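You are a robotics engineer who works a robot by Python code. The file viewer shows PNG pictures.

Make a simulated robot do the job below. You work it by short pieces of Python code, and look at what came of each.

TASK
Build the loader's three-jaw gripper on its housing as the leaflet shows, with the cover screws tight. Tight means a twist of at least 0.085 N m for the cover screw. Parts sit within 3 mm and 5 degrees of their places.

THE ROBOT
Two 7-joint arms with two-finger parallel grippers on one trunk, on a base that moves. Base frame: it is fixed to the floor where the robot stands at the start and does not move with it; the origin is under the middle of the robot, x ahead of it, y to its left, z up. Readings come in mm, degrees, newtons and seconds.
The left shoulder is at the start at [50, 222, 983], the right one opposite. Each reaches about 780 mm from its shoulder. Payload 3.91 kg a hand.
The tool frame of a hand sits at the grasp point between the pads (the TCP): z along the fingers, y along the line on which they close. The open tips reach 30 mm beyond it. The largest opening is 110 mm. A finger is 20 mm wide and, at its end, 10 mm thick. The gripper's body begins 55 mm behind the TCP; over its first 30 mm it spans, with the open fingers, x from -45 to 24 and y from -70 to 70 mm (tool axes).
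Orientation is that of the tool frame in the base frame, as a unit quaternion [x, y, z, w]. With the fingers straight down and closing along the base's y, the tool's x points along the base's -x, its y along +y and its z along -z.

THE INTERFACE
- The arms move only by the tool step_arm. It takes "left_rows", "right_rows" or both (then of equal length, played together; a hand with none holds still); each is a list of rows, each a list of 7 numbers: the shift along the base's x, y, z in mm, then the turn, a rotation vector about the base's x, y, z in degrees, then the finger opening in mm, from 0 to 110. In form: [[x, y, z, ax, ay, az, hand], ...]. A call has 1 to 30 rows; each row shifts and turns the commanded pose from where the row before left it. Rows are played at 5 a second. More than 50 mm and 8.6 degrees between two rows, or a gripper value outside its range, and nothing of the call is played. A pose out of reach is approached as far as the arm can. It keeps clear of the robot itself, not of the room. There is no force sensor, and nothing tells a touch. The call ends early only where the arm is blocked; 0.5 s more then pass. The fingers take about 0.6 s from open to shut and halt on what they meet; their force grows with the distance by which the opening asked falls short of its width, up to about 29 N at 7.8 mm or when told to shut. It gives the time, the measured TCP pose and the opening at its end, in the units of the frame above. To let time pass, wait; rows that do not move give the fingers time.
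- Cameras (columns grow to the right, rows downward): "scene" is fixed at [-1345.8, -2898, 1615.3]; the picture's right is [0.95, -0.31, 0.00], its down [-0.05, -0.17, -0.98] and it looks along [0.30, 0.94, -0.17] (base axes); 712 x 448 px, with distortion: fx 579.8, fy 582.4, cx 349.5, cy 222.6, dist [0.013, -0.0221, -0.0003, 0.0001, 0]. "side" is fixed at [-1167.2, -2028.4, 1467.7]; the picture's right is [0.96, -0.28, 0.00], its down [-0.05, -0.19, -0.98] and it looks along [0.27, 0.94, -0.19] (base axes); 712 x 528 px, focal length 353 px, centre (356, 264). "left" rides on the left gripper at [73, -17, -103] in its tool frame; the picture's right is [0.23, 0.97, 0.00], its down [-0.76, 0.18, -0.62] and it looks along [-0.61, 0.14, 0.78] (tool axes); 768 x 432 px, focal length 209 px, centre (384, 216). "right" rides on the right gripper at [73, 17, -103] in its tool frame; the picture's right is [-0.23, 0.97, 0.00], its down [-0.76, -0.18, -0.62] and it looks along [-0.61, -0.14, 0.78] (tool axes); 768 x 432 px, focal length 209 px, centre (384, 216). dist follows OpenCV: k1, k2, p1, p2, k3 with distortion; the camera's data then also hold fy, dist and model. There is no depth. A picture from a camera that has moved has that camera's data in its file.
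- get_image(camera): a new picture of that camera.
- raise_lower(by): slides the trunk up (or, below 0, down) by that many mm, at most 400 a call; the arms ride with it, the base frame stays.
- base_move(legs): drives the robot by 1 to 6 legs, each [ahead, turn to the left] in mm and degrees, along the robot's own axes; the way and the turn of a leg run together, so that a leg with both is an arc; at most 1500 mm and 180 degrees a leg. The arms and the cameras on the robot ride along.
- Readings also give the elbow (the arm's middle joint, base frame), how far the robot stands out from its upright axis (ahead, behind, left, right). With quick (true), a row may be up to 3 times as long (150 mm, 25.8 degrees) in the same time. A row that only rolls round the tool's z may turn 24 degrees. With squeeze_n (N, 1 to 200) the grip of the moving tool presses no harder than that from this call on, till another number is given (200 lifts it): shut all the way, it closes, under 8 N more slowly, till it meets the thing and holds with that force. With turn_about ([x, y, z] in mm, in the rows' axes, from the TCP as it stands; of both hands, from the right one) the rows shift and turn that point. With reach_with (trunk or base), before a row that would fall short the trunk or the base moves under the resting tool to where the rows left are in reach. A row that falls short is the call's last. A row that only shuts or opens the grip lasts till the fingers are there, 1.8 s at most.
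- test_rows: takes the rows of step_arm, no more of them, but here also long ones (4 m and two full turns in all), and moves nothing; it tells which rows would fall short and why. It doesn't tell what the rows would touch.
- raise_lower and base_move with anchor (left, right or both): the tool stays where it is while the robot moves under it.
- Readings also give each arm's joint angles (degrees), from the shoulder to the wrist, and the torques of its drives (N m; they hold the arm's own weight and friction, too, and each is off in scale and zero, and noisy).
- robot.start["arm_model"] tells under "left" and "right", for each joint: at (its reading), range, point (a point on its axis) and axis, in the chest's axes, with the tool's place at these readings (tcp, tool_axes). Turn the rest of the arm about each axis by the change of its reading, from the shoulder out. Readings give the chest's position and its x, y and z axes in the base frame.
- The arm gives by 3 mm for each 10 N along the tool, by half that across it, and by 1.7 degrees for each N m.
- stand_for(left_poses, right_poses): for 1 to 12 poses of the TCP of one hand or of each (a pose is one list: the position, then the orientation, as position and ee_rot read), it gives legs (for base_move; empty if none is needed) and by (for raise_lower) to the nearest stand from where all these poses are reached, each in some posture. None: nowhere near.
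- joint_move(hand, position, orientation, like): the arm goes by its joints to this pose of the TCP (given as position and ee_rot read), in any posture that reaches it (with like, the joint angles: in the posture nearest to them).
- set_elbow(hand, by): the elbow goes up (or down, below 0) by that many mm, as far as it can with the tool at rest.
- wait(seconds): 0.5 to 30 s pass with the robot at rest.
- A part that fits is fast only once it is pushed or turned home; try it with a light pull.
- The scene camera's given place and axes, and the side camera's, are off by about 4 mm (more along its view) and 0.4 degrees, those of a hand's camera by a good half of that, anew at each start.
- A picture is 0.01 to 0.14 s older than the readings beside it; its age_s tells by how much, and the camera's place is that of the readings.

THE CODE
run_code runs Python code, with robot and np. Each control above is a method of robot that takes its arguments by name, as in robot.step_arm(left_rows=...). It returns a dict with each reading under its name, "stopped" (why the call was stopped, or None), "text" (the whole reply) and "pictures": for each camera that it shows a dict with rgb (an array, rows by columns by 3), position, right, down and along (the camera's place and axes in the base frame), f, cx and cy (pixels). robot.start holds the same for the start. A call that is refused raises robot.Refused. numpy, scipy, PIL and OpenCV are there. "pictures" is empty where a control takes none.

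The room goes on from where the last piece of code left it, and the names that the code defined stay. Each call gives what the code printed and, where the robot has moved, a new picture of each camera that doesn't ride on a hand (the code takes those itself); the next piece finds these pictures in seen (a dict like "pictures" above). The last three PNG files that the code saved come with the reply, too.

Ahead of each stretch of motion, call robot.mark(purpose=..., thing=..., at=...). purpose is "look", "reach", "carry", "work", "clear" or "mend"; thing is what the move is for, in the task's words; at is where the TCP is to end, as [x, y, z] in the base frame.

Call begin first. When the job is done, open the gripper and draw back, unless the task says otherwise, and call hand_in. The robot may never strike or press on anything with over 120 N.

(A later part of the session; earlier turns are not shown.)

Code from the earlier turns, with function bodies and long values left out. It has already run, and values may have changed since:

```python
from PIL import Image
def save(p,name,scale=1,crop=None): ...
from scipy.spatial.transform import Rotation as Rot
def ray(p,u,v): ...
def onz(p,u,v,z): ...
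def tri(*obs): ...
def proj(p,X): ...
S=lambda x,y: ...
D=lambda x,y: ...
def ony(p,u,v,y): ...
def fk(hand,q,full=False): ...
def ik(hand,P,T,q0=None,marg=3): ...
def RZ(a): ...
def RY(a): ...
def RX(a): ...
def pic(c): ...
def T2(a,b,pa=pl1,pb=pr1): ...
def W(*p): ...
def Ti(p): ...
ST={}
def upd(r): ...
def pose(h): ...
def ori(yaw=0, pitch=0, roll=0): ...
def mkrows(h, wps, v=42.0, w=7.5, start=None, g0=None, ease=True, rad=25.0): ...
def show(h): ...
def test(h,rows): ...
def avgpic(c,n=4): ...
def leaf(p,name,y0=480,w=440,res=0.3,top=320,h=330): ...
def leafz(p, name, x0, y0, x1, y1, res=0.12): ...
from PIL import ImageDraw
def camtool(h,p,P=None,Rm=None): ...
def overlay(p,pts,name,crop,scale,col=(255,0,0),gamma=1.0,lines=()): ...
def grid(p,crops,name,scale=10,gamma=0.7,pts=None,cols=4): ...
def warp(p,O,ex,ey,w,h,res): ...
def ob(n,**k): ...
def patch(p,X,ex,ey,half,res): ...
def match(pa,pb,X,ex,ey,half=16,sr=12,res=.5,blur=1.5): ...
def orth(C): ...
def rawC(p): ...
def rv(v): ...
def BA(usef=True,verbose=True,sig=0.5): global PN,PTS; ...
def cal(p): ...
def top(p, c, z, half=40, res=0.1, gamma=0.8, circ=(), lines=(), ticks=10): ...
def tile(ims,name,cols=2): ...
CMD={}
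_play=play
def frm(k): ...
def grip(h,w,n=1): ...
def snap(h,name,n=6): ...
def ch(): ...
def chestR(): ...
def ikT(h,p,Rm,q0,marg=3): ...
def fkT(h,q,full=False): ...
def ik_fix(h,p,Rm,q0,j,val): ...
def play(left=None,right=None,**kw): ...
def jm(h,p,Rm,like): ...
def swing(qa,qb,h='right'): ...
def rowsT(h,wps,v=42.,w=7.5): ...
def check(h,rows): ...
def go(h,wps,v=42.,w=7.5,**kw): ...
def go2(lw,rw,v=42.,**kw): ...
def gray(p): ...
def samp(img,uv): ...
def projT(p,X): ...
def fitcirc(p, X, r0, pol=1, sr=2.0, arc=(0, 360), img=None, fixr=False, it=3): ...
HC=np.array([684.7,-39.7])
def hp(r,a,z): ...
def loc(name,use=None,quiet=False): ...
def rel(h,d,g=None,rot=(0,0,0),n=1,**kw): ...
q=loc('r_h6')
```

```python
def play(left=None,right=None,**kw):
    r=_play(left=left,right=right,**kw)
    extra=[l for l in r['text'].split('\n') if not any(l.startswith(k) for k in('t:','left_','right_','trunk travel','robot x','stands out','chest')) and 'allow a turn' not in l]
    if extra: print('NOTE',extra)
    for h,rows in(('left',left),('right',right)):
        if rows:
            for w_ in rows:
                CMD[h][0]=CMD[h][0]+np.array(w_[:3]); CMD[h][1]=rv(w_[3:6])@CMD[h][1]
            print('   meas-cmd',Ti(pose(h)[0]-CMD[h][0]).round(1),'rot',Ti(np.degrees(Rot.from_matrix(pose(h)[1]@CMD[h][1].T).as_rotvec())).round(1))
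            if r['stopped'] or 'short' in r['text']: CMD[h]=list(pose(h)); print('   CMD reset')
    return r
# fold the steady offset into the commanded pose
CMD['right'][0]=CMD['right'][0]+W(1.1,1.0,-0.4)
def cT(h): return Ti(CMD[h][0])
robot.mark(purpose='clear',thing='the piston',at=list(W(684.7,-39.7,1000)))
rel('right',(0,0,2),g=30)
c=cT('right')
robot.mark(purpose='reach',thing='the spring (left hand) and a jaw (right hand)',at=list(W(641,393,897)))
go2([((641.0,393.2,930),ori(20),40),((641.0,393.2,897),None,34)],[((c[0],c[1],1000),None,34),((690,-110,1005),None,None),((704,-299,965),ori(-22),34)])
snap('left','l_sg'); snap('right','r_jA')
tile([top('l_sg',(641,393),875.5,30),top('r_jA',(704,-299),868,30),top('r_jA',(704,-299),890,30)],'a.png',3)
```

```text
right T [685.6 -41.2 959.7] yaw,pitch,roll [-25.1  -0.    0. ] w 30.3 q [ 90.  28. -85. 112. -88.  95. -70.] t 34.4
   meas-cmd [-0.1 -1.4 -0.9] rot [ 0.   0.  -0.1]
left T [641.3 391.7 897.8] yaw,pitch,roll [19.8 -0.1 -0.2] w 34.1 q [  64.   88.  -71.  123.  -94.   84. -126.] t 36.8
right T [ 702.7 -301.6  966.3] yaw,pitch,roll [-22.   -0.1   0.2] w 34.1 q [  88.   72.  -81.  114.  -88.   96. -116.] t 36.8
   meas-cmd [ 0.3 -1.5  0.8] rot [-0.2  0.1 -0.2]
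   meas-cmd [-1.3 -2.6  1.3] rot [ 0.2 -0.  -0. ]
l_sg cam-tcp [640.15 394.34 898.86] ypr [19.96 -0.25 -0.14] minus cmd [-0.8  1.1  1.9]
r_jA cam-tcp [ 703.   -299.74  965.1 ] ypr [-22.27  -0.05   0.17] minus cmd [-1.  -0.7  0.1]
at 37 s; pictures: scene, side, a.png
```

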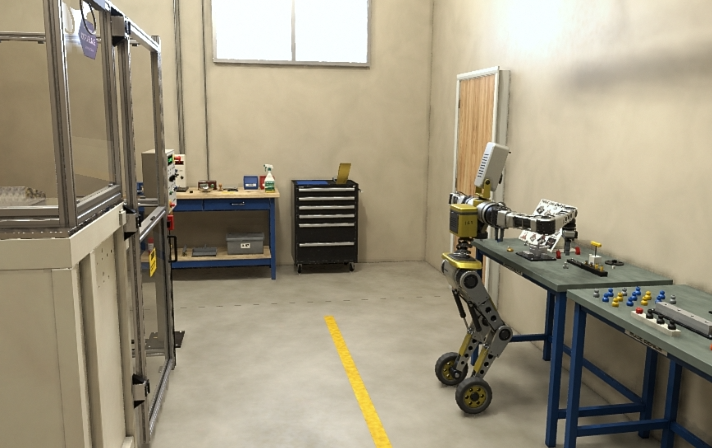

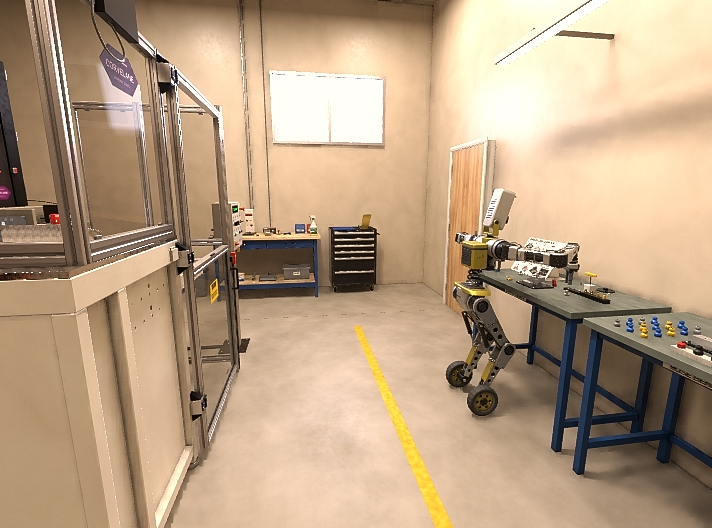

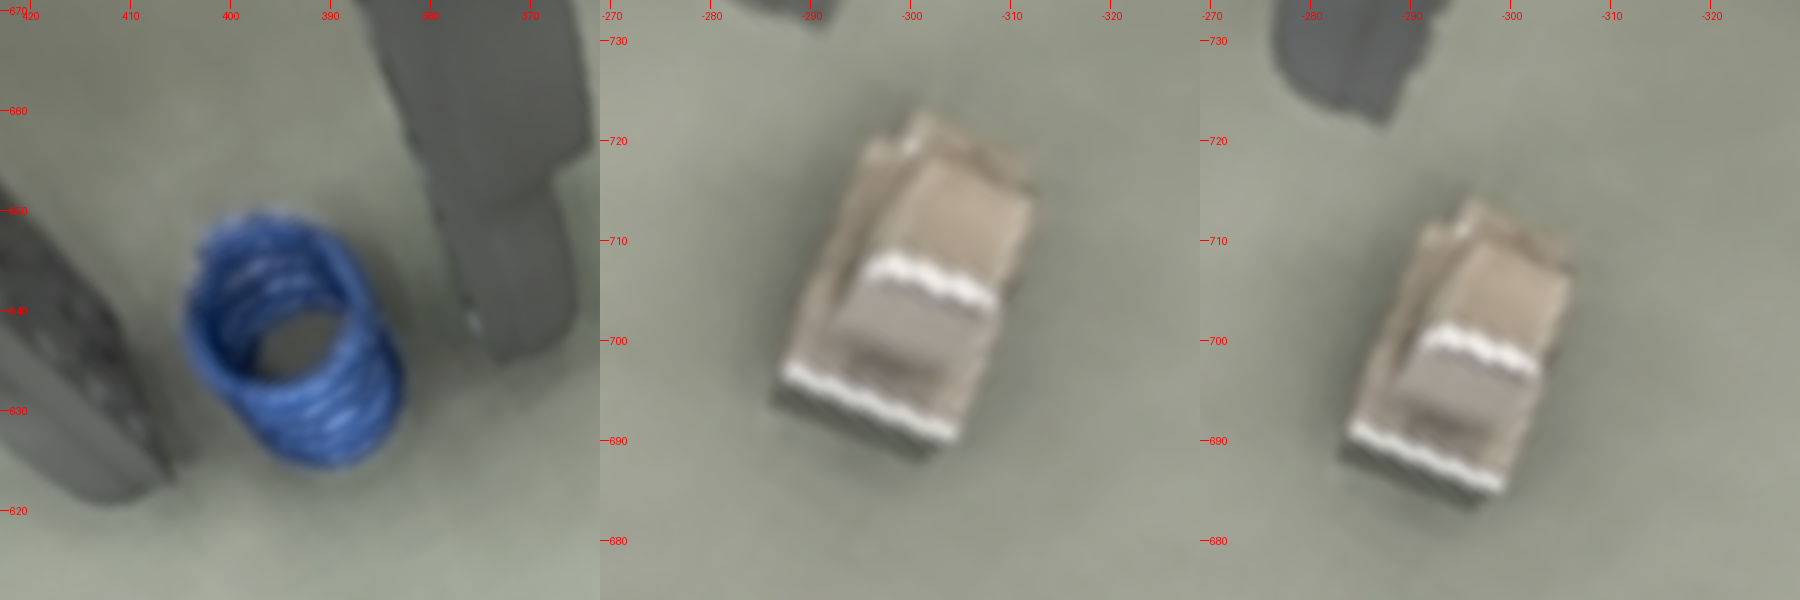

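```python
play(left=grip('left',0),squeeze_n=10)
assert 12<ST['left_gripper_width']<20
snap('left','l_sg2')
robot.mark(purpose='carry',thing='the spring',at=list(W(684.2,-40.2,994)))
go('left',[((643,385,940),None,None),((655,300,990),None,None),((680,20,1005),ori(15),None),((684.2,-40.2,995),ori(15),None)])
snap('left','l_s1'); q=loc('l_s1')
save(q,'r.png',5,(304,100,464,260))
zt=q['Pt'][2]-(898.5-875.5)
tile([top(q,HC,zt,25,.07,circ=[(*HC,zt,8.5),(*HC,zt-18,8.5),(*HC,947,5,(255,0,0))]),top('l_sg2',(641,393),875.5,25,.07)],'a.png')
```

```text
left T [641.3 391.6 897.8] yaw,pitch,roll [19.8 -0.1 -0.2] w 19.3 q [  64.   88.  -71.  123.  -94.   84. -126.] t 38.1
   meas-cmd [ 0.3 -1.6  0.8] rot [-0.2  0.1 -0.2]
l_sg2 cam-tcp [640.18 394.23 898.86] ypr [19.96 -0.24 -0.14] minus cmd [-0.8  1.   1.9]
left T [683.7 -40.6 997.4] yaw,pitch,roll [14.5 -0.4 -0.1] w 19.3 q [ 94.   4. -82.  93. -85.  97. -76.] t 41.2
   meas-cmd [-0.5 -0.4  2.4] rot [-0.2  0.3 -0.5]
l_s1 cam-tcp [684.09 -39.1  996.65] ypr [14.81 -0.32 -0.18] minus cmd [-0.1  1.1  1.7]
loc l_s1 ['hF', 'hBR', 'fR', 'fL', 'sR', 'sL'] shift [ 0.08 -1.39 -0.59] res px 0.28 TCP [684.21 -40.6  996.06] minus cmd [ 0.01 -0.4   1.06]
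at 41 s; pictures: scene, side, r.png, a.png
```

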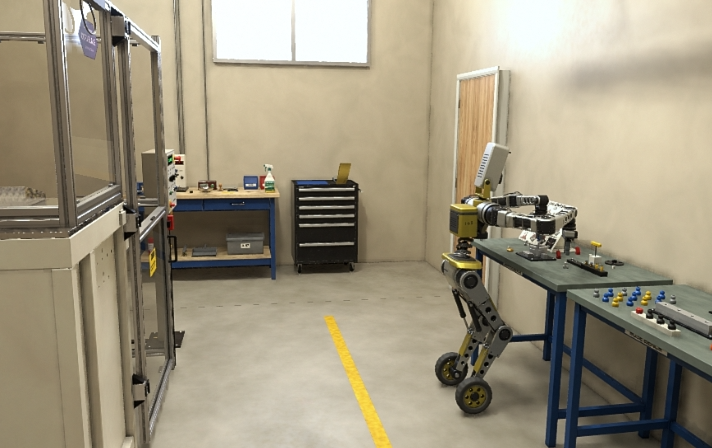

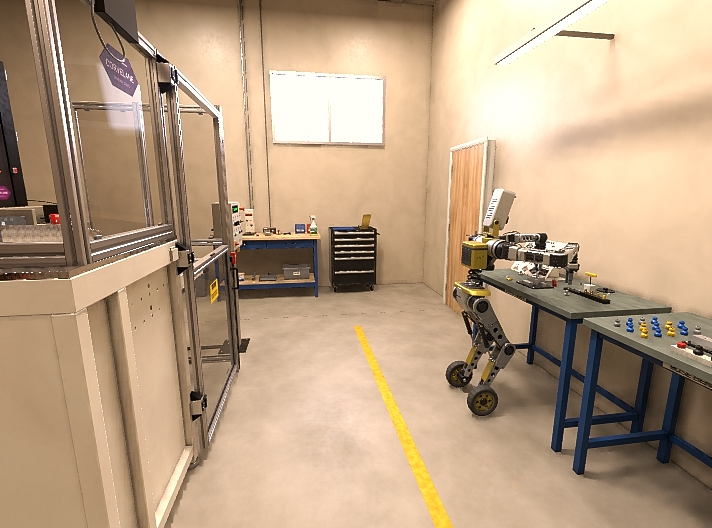

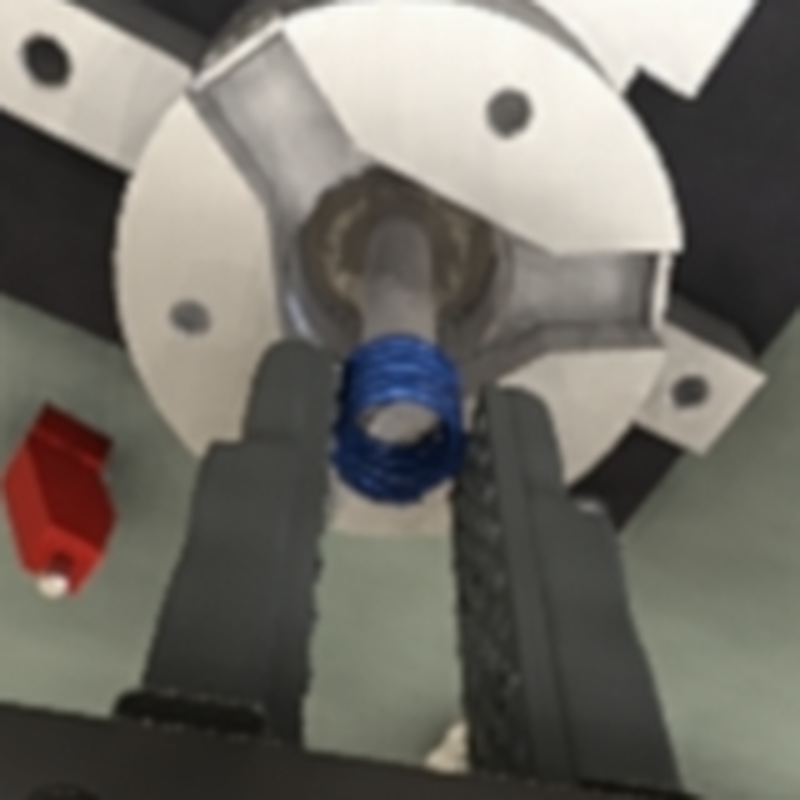

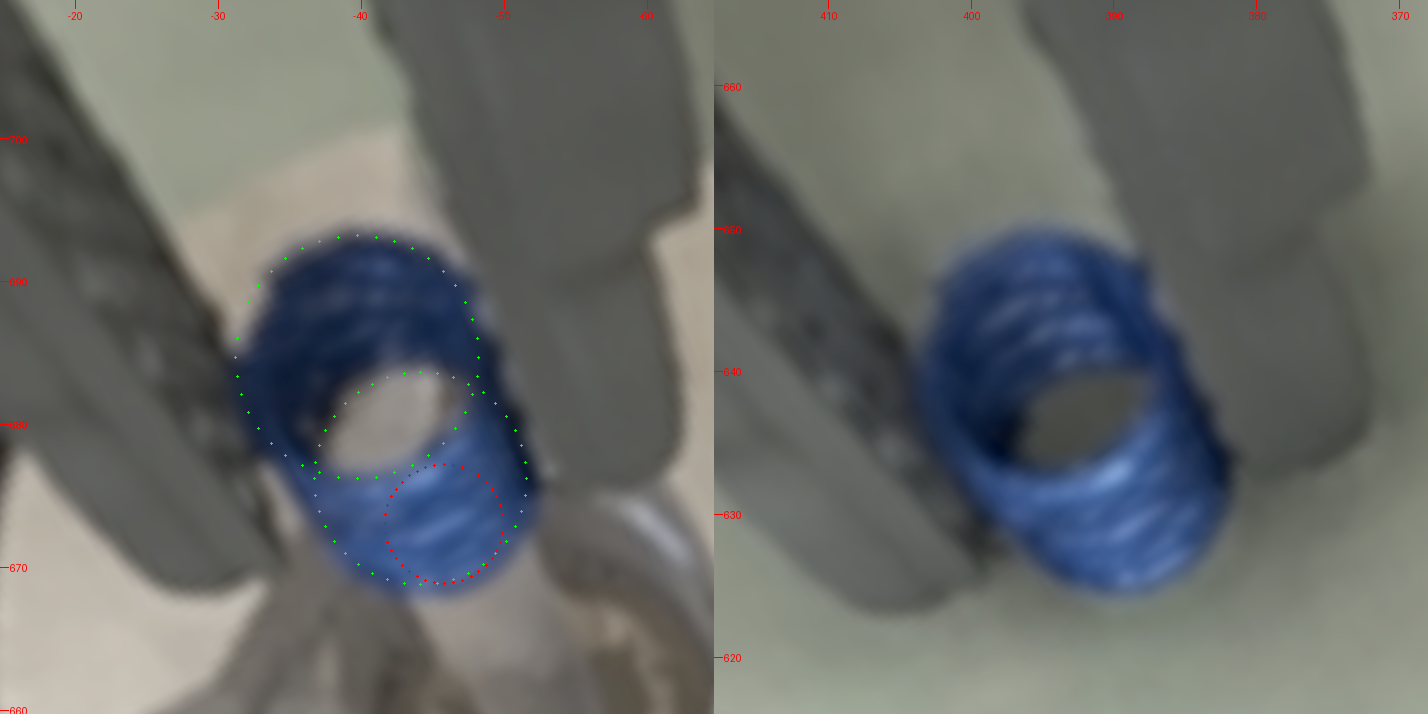

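```python
rows=[[*W(0.4,0.8,-5),0,0,0,0.]]+[[0,0,-8.25,0,0,0,0.]]*4
play(left=rows)
snap('left','l_s2'); q=loc('l_s2')
save(q,'r.png',5,(304,100,464,260))
```

```text
left T [685.9 -38.6 958. ] yaw,pitch,roll [14.6 -0.3 -0.3] w 19.3 q [ 90.   5. -86.  95. -89.  94. -76.] t 42.6
   meas-cmd [1.3 0.8 1. ] rot [-0.4  0.2 -0.4]
l_s2 cam-tcp [685.02 -39.76 957.34] ypr [14.75 -0.22 -0.31] minus cmd [ 0.4 -0.4  0.3]
loc l_s2 ['hF', 'fR', 'fL', 'sR'] shift [-0.27  0.48  0.69] res px 0.16 TCP [684.75 -39.23 958.06] minus cmd [0.15 0.17 1.06]
at 43 s; pictures: scene, side, r.png
```

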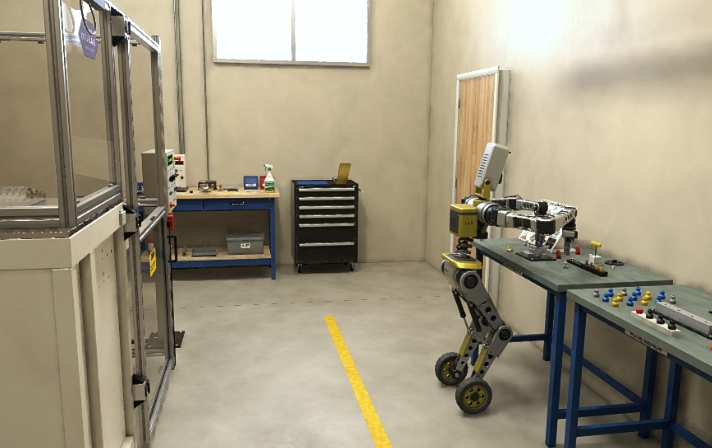

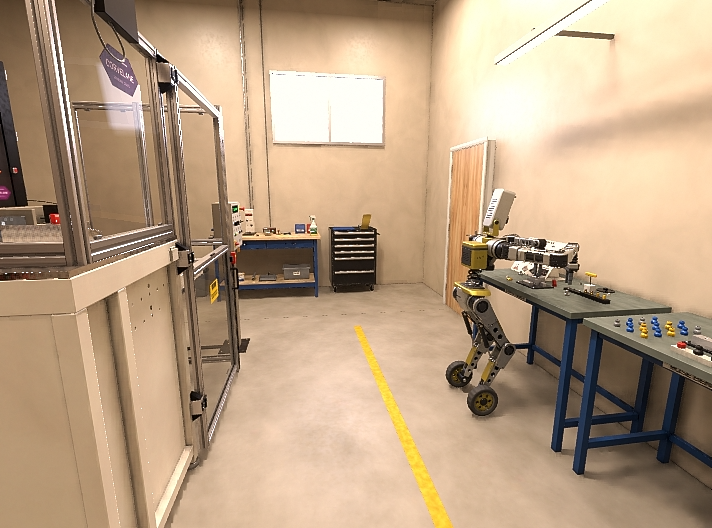

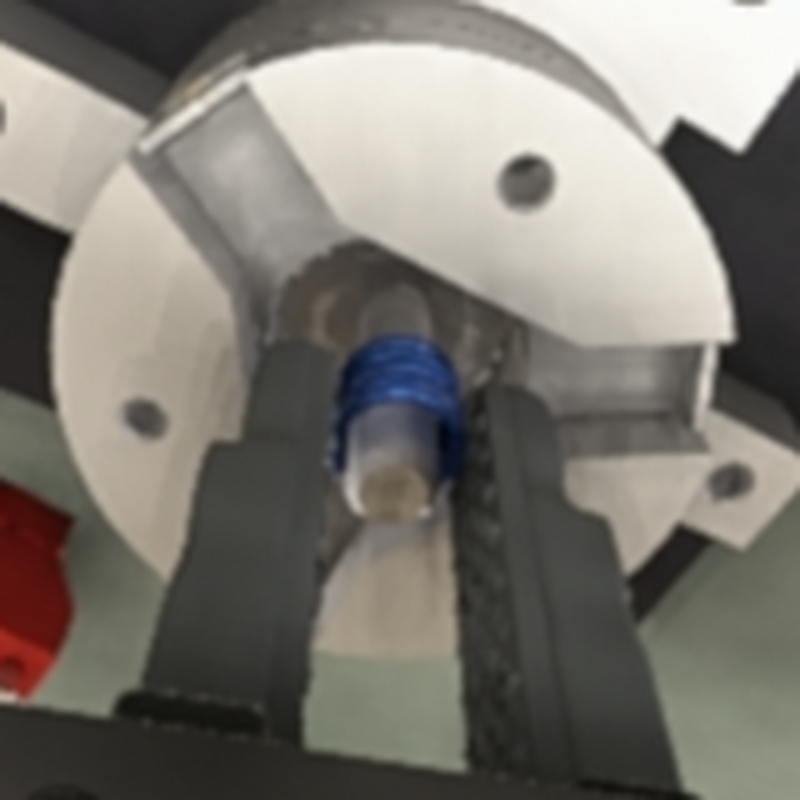

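```python
CMD['left'][0]=CMD['left'][0]+W(0.1,0,1.0)
robot.mark(purpose='clear',thing='the spring',at=list(W(684.7,-39.7,995)))
rel('left',(0,0,0),g=32)
snap('left','l_s3'); q=loc('l_s3')
save(q,'r.png',5,(304,100,464,260))
tile([top(q,HC,907.6,25,.07,circ=[(*HC,907.6,9.5),(*HC,889.6,9.5),(*HC,947,5,(255,0,0))])],'a.png')
```

```text
left T [685.  -39.2 957.5] yaw,pitch,roll [14.6 -0.3 -0.3] w 32.3 q [ 90.   5. -86.  95. -89.  94. -76.] t 43.2
   meas-cmd [ 0.3  0.2 -0.5] rot [-0.4  0.2 -0.4]
l_s3 cam-tcp [682.93 -38.28 959.51] ypr [14.72 -0.33 -0.31] minus cmd [-1.8  1.1  1.5]
loc l_s3 ['hF', 'fR', 'fL', 'sR', 'sL'] shift [ 1.26 -1.   -1.53] res px 0.28 TCP [684.22 -39.23 958.02] minus cmd [-0.48  0.17  0.02]
at 43 s; pictures: scene, side, r.png, a.png
```

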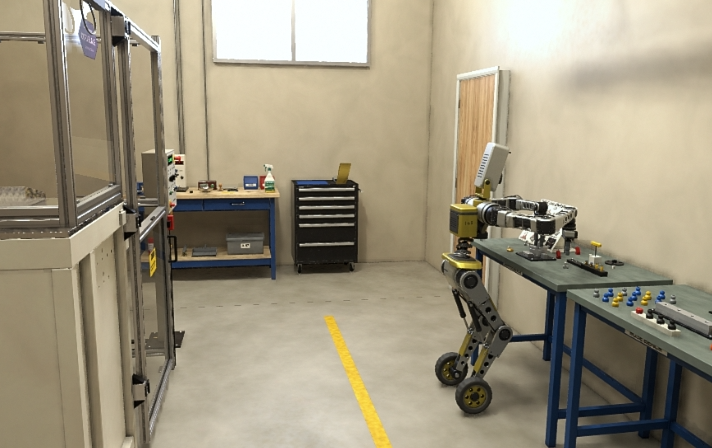

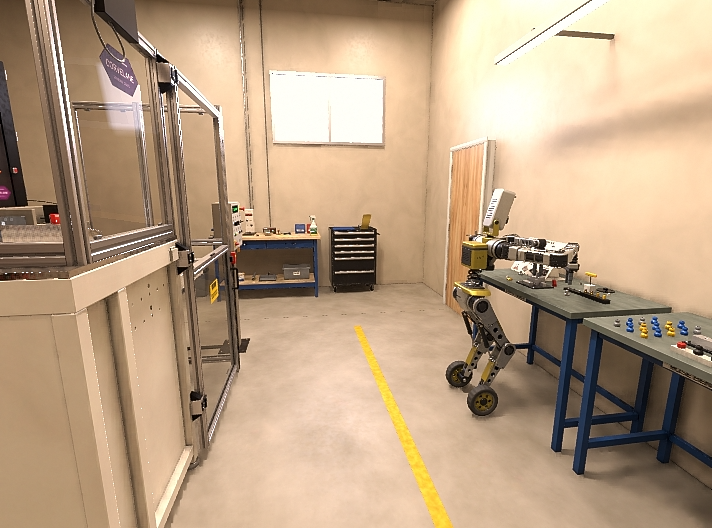

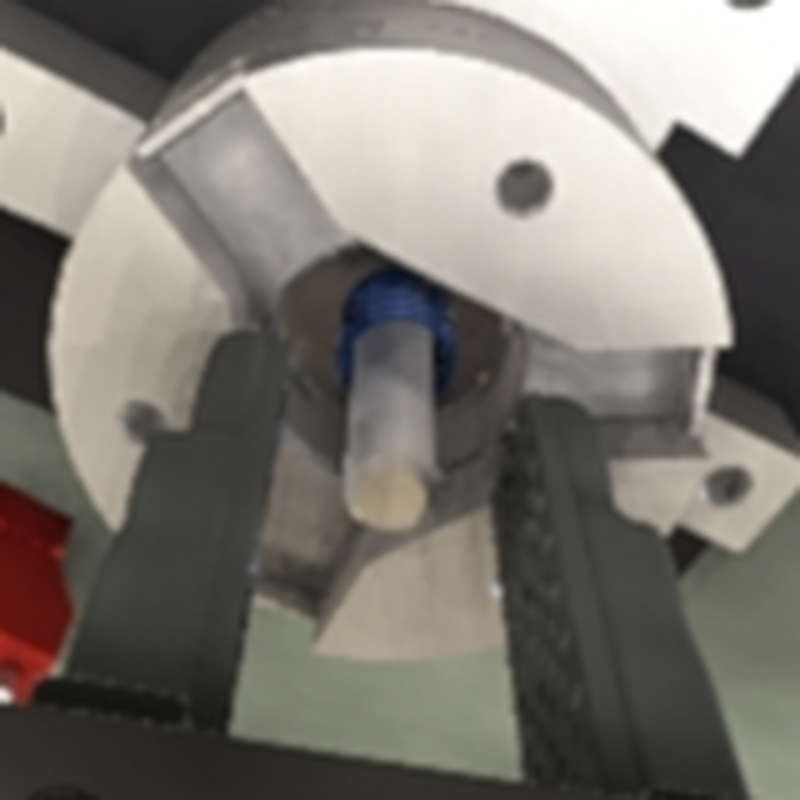

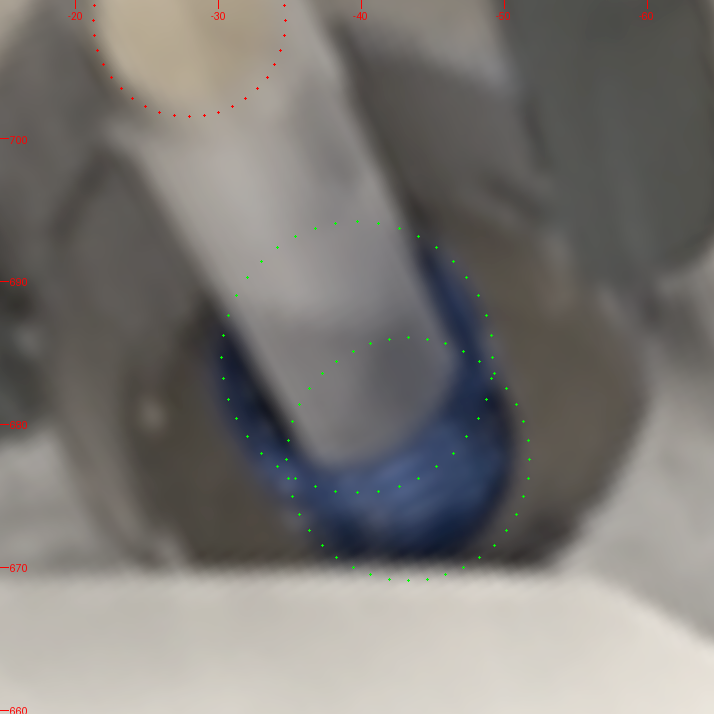

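```python
robot.mark(purpose='reach',thing='the brass wedge',at=list(W(595.9,133.4,915)))
c=cT('left')
go('left',[((c[0],c[1],992),None,36),((670,0,995),None,45),((603,118,955),ori(15),56),((595.9,133.4,915),None,56)])
snap('left','l_b1'); q=cal('l_b1')
tile([top(q,(596,133),870,30,.08,circ=[(595.9,133.4,870,16),(595.9,133.4,857.6,19.5)])],'a.png')
save(q,'l.png',2)
```

```text
left T [594.9 133.1 914. ] yaw,pitch,roll [14.6 -0.1 -0.5] w 55.4 q [ 83.  41. -88. 136. -96.  92. -70.] t 45.3
   meas-cmd [-1.  -0.3 -1. ] rot [-0.5  0.  -0.4]
l_b1 cam-tcp [595.8  132.85 915.15] ypr [14.62 -0.21 -0.35] minus cmd [-0.1 -0.5  0.1]
at 45 s; pictures: scene, side, a.png, l.png
```

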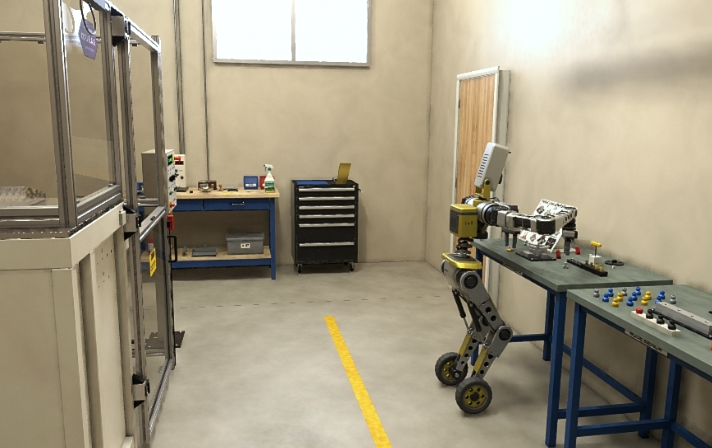

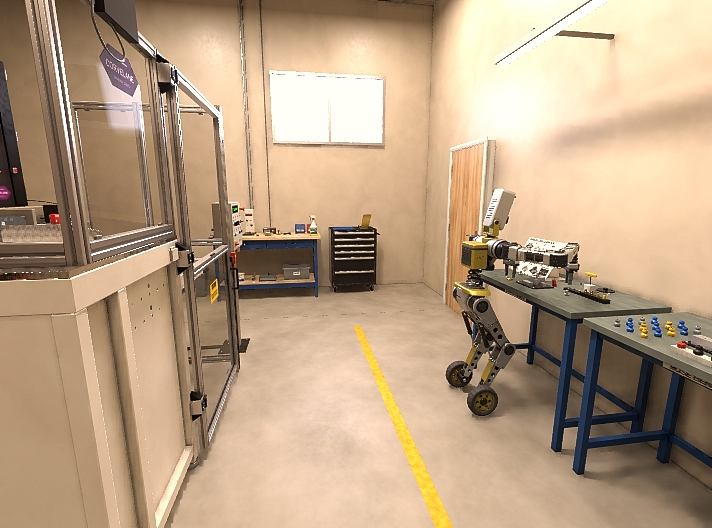

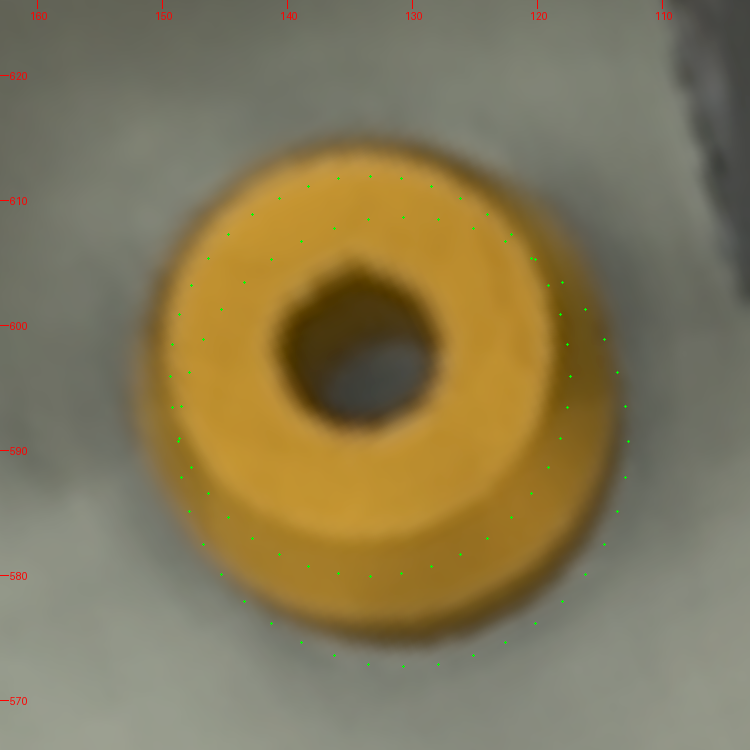

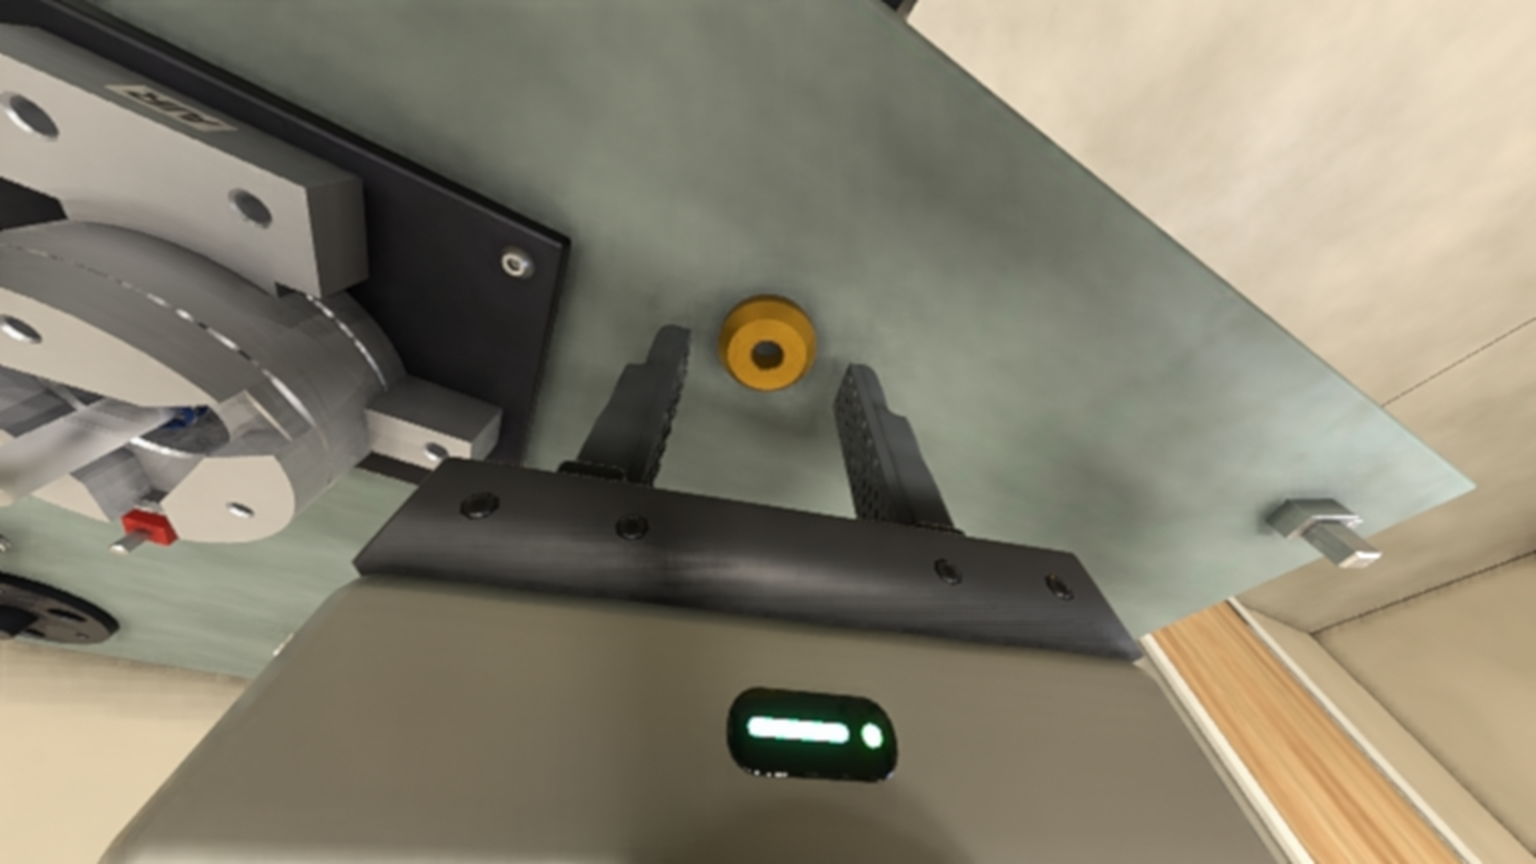

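```python
f1=fitcirc(cal('l_b1'),(598.3,134.4,870),6.5); f2=fitcirc(cal('pl1'),(596,134.5,870),6.0); f3=fitcirc(cal('pr1'),(596,135,870),6.0)
X,e=tri(*[(cal(k),*projT(cal(k),f[0])) for k,f in(('l_b1',f1),('pl1',f2),('pr1',f3))]); print(Ti(X),e,f1)
go('left',[((596.6,134.0,890),ori(15.3,0.2,0.3),52)],v=20)
play(left=grip('left',0),squeeze_n=15)
assert 33<ST['left_gripper_width']<43
snap('left','l_b2')
robot.mark(purpose='carry',thing='the brass wedge',at=list(W(684.7,-39.7,985)))
go('left',[((600,128,935),None,None),((625,80,985),None,None),((675,-22,996),None,None),((684.7,-39.7,986),None,None)])
snap('left','l_b3'); q=loc('l_b3')
save(q,'r.png',5,(304,100,464,260))
zt=q['Pt'][2]-(890-Ti(X)[2])
print(fitcirc(q,(*HC,zt),6.5,pol=0),fitcirc(q,(*HC,zt),15.5,pol=0))
tile([top(q,HC,zt,25,.07,circ=[(*HC,zt,6.5),(*HC,zt,15.5),(*HC,947,5,(255,0,0))])],'a.png')
```

```text
[596.58 133.81 872.29] [0.2, 0.2, 0.3] (array([597.87, 134.27, 870.  ]), np.float64(6.414996825272866), 0.9375, 42.55237725183173)
left T [595.9 133.7 888.9] yaw,pitch,roll [15.1  0.1 -0. ] w 52.4 q [  81.   41.  -91.  136. -100.   90.  -70.] t 46.2
   meas-cmd [-0.7 -0.3 -1.1] rot [-0.3  0.  -0.2]
left T [596.  133.6 889. ] yaw,pitch,roll [15.1  0.1 -0. ] w 37.7 q [  81.   41.  -91.  136. -100.   90.  -70.] t 47.4
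   meas-cmd [-0.6 -0.4 -1. ] rot [-0.3  0.  -0.2]
l_b2 cam-tcp [596.92 134.5  889.96] ypr [15.09  0.13 -0.04] minus cmd [ 0.3  0.5 -0. ]
left T [683.6 -40.  986.4] yaw,pitch,roll [15.2  0.1 -0. ] w 37.5 q [ 93.   4. -83.  94. -87.  97. -75.] t 49.5
   meas-cmd [-1.1 -0.3  0.4] rot [-0.3  0.  -0.1]
l_b3 cam-tcp [684.08 -39.58 986.83] ypr [15.17  0.09 -0.02] minus cmd [-0.6  0.1  0.8]
loc l_b3 ['hF', 'fR', 'fL', 'sR', 'sL'] shift [-0.24 -0.43 -0.71] res px 0.2 TCP [683.84 -40.08 986.09] minus cmd [-0.86 -0.38  0.09]
(array([683.14, -40.01, 968.38]), np.float64(6.23638333323933), 0.5416666666666666, 26.70932831173502) (array([684.24, -39.73, 968.38]), np.float64(15.28556332392619), 0.6458333333333333, 26.515972836344815)
at 49 s; pictures: scene, side, r.png, a.png
```

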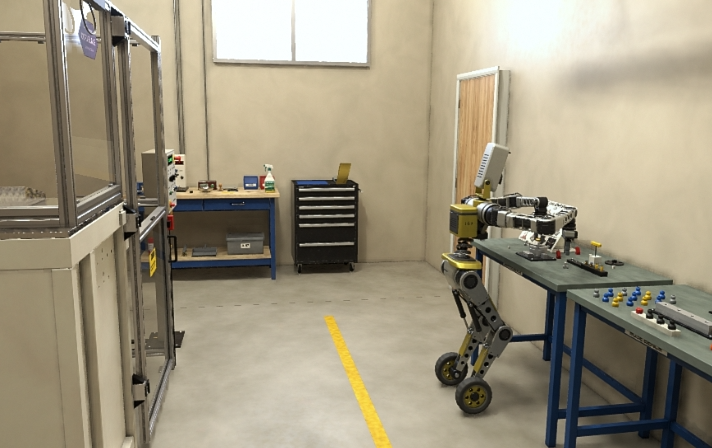

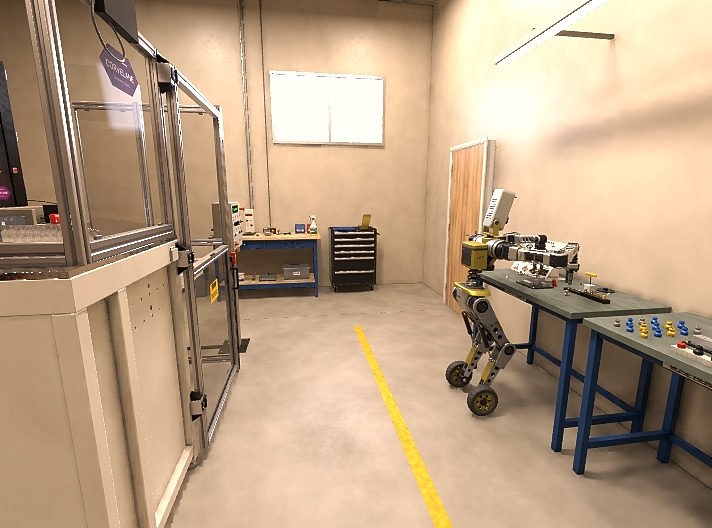

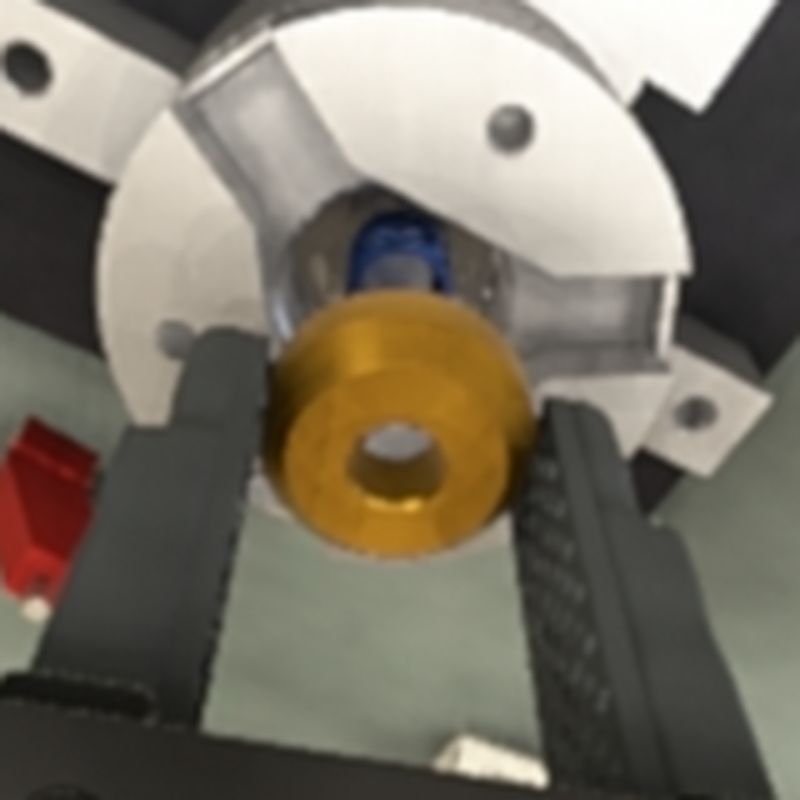

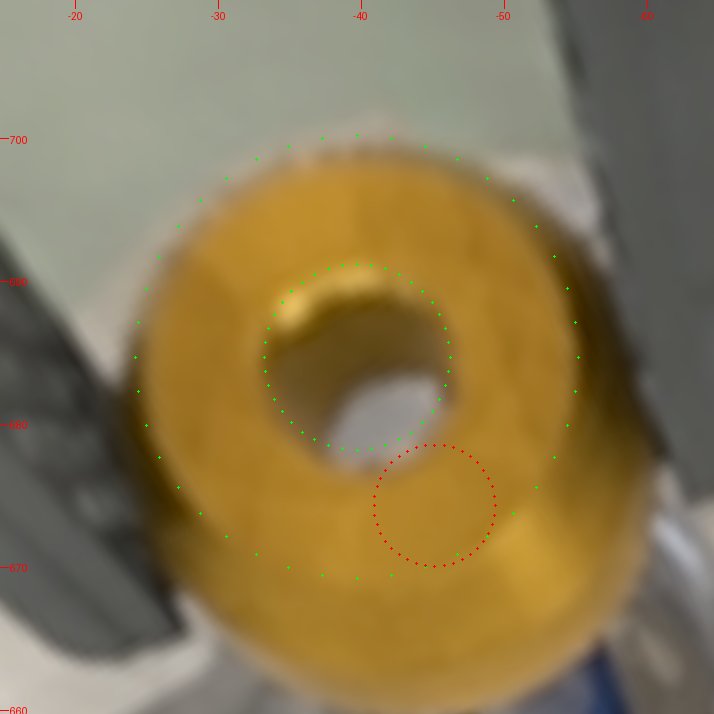

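```python
play(left=[[*W(0.9,0.35,-4),0,0,0,0.]]+[[0,0,-5.,0,0,0,0.]]*2+[[0,0,-7.7,0,0,0,0.]]*2)
snap('left','l_b4'); q=loc('l_b4')
save(q,'r.png',5,(304,100,464,260))
```

```text
left T [684.  -39.5 956. ] yaw,pitch,roll [15.1  0.2 -0. ] w 37.5 q [ 90.   5. -86.  95. -90.  94. -75.] t 50.9
   meas-cmd [-1.6 -0.1 -0.6] rot [-0.3 -0.1 -0.2]
l_b4 cam-tcp [684.97 -40.36 957.25] ypr [15.09  0.18  0.03] minus cmd [-0.6 -1.   0.7]
loc l_b4 ['hF', 'fR', 'fL', 'sR', 'sL'] shift [-0.24  0.45 -1.27] res px 0.25 TCP [684.72 -39.88 955.98] minus cmd [-0.88 -0.53 -0.62]
at 51 s; pictures: scene, side, r.png
```

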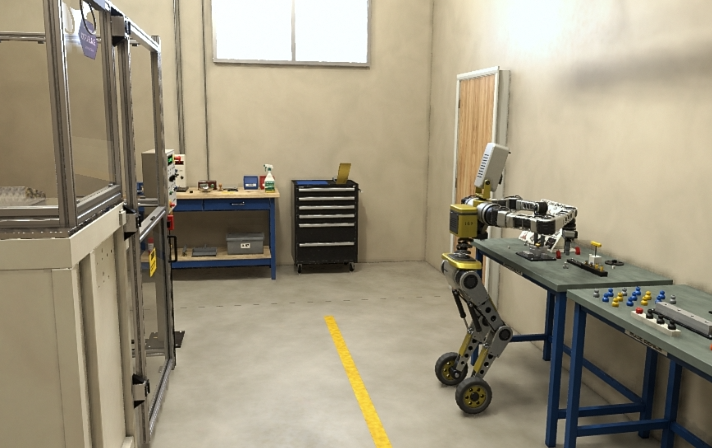

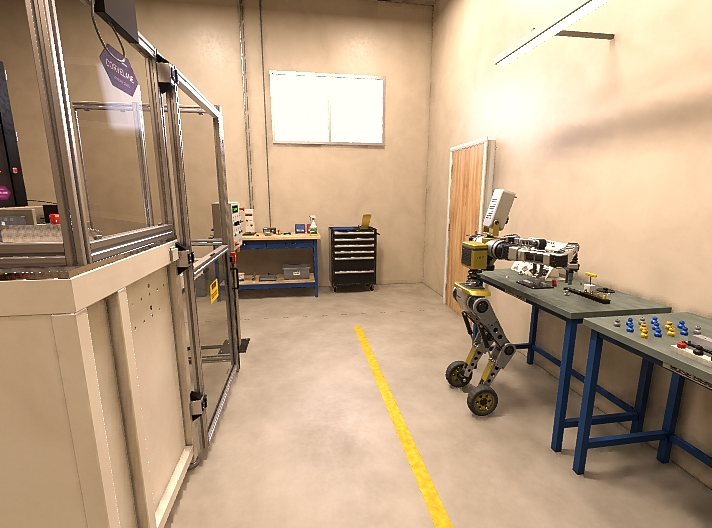

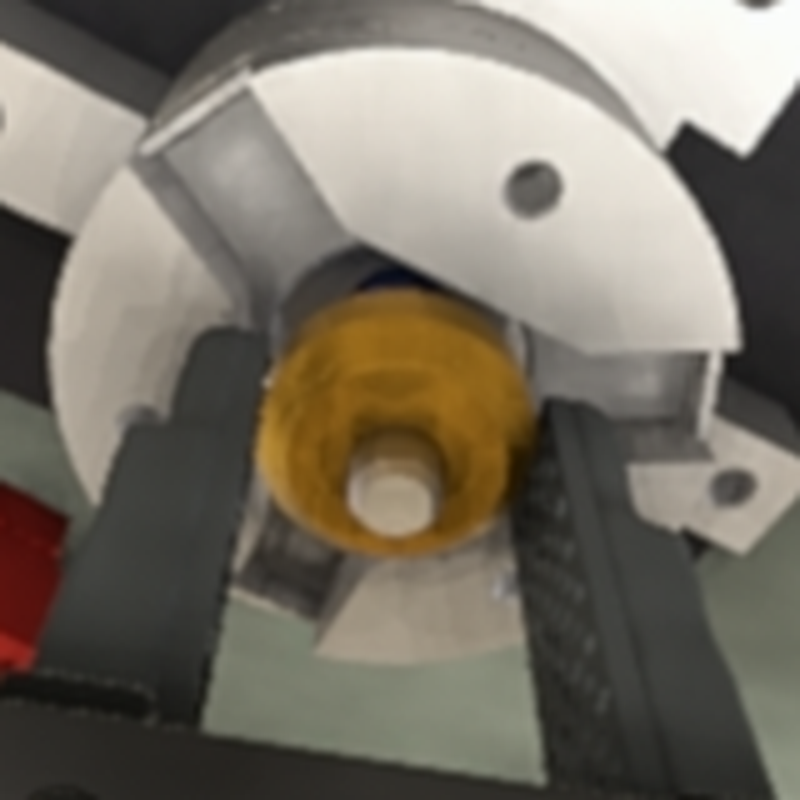

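```python
robot.mark(purpose='clear',thing='the brass wedge',at=list(W(684.7,-39.7,995)))
rel('left',(0,0,0),g=50)
snap('left','l_b5'); q=loc('l_b5')
save(q,'r.png',5,(304,100,464,260))
tile([top(q,HC,z,25,.07,circ=[(*HC,z,15.5),(*HC,947,5,(255,0,0))]) for z in(919,922)],'a.png')
```

```text
left T [684.  -39.5 955.9] yaw,pitch,roll [15.1  0.2 -0. ] w 49.6 q [ 90.   5. -86.  95. -90.  94. -75.] t 51.4
   meas-cmd [-1.6 -0.1 -0.7] rot [-0.3 -0.1 -0.2]
l_b5 cam-tcp [684.99 -40.38 957.26] ypr [15.1   0.19  0.01] minus cmd [-0.6 -1.   0.7]
loc l_b5 ['hF', 'fR', 'fL', 'sR', 'sL'] shift [-0.24  0.5  -1.16] res px 0.3 TCP [684.73 -39.85 956.1 ] minus cmd [-0.87 -0.5  -0.5 ]
at 51 s; pictures: scene, side, r.png, a.png
```

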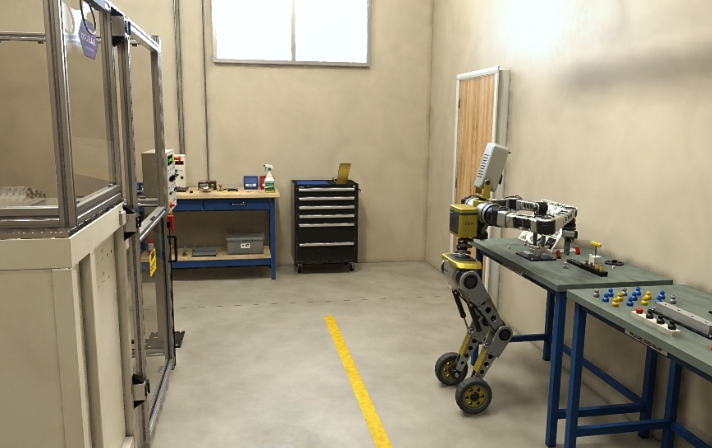

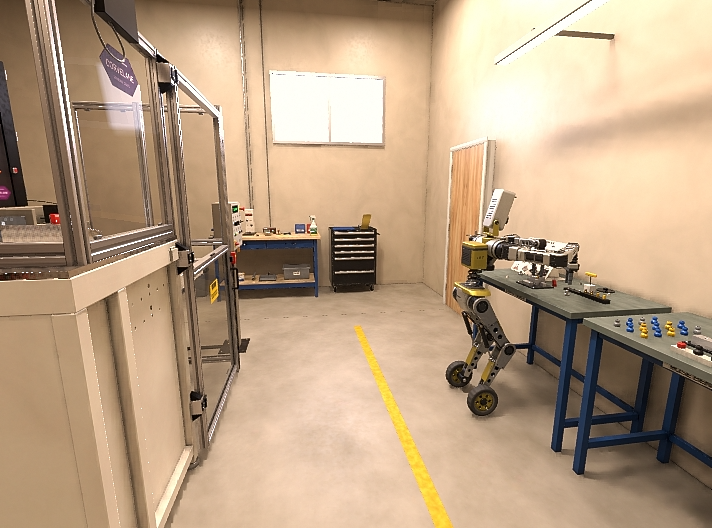

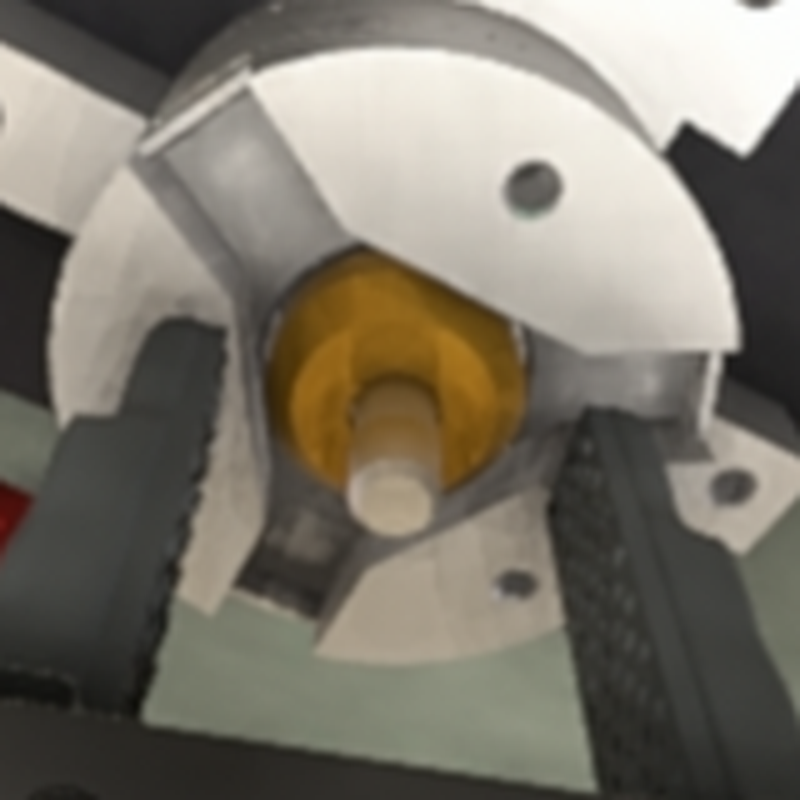

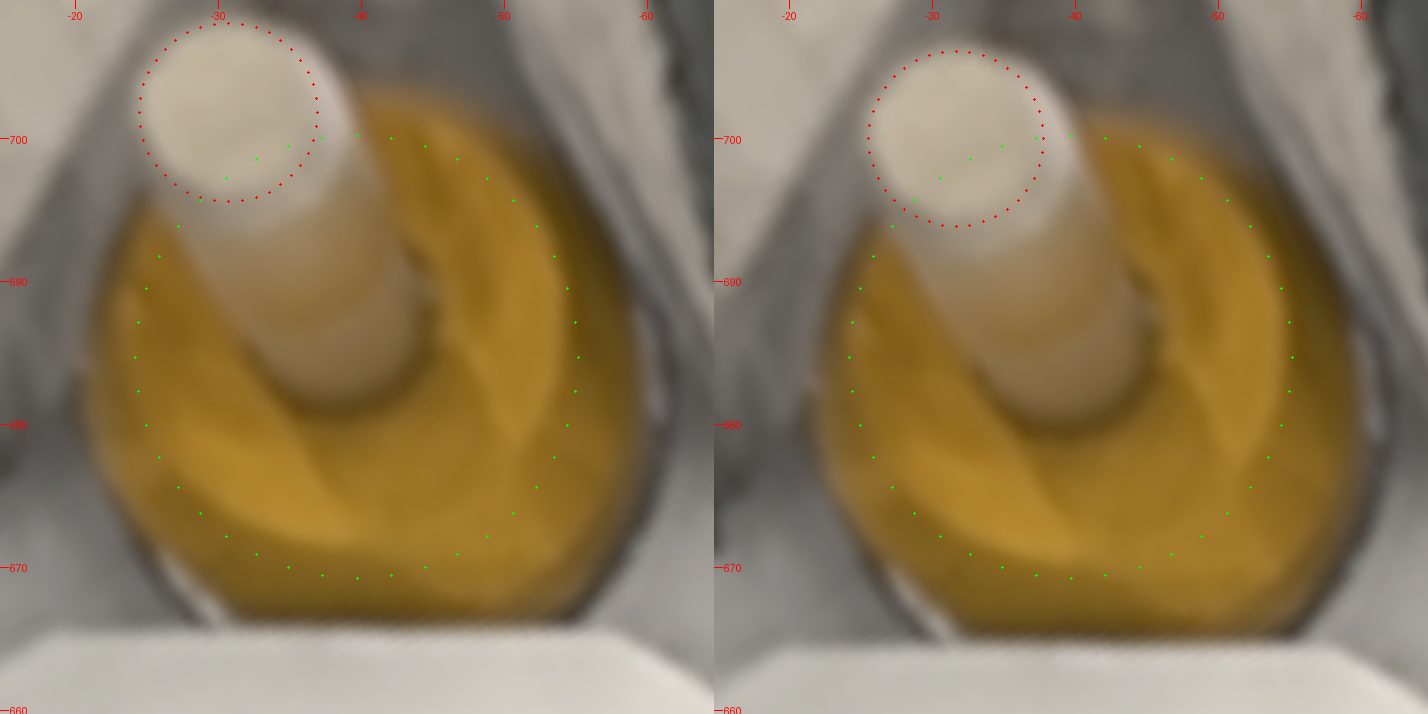

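```python
def topr(p,c,z,ang,half=25,res=.08,gamma=.8,lines=(),circ=(),ticks=5,off=(0,0)):
    # view in a frame at c turned by ang: up is the frame's +x
    if isinstance(p,str): p=cal(p)
    Rz=RZ(ang); F=lambda x,y,zz:W(np.array([c[0],c[1],0])+Rz@np.array([x,y,zz]))
    a=warp(p,F(off[0]+half,off[1]+half,z),W(Rz@[0,-1,0]),W(Rz@[-1,0,0]),2*half,2*half,res)
    a=(255*(a/255.)**gamma).astype(np.uint8); im=Image.fromarray(a); d=ImageDraw.Draw(im)
    f=lambda x,y:((off[1]+half-y)/res,(off[0]+half-x)/res)
    for k in range(int(np.ceil((off[0]-half)/ticks)),int((off[0]+half)/ticks)+1):
        v=f(k*ticks,0)[1]; d.line([0,v,8,v],fill=(255,0,0)); d.text((10,v-5),str(k*ticks),fill=(255,0,0))
    for k in range(int(np.ceil((off[1]-half)/ticks)),int((off[1]+half)/ticks)+1):
        u=f(0,k*ticks)[0]; d.line([u,0,u,8],fill=(255,0,0)); d.text((u-6,10),str(k*ticks),fill=(255,0,0))
    def g(X):
        o=p['position'];Xb=F(*X);Y=Rz.T@(Ti(o+(Xb-o)*(z-o[2])/(Xb[2]-o[2]))-[c[0],c[1],0]); return f(Y[0],Y[1])
    for ln in lines: d.line([g(X) for X in ln],fill=(0,255,0))
    for cc in circ:
        for a_ in np.linspace(0,2*np.pi,41):
            u,v=g([cc[0]+cc[3]*np.cos(a_),cc[1]+cc[3]*np.sin(a_),cc[2]]); d.ellipse([u-1,v-1,u+1,v+1],fill=(0,255,0))
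    print('cam in frame',(Rz.T@(Ti(p['position'])-[c[0],c[1],0])).round(0))
    return im
def rect(x0,x1,y0,y1,z): return [(x0,y0,z),(x1,y0,z),(x1,y1,z),(x0,y1,z),(x0,y0,z)]
tile([topr(k,HC,914,a,22,.085,off=(32,0)) for k,a in(('r_h6',120),('l_b5',120),('r_h2',120),('r_h6',-120),('l_b5',-120),('r_h1',0))],'a.png',3)
tile([topr(k,(703.2,-298.8),868,-22,28,.085,lines=[rect(-6,6,-6,6,892),rect(-10,14.7,-9,9,868)]) for k in('r_jA','r_piston','r_piston2','r_h1')],'b.png',2)
tile([top(k,(1035,-245),864,70,.2) for k in('r_piston2','la','pr1','l_b1')],'c.png',2)
```

```text
cam in frame [  67.   24. 1058.]
cam in frame [   3.   77. 1058.]
cam in frame [  68.   23. 1111.]
cam in frame [ -12.  -70. 1058.]
cam in frame [  65.  -41. 1058.]
cam in frame [ -53.   15. 1119.]
cam in frame [ -69.   17. 1062.]
cam in frame [ -76.  -57. 1105.]
cam in frame [  -4.  -98. 1078.]
cam in frame [-169.  227. 1119.]
at 51 s; pictures: a.png, b.png, c.png
```

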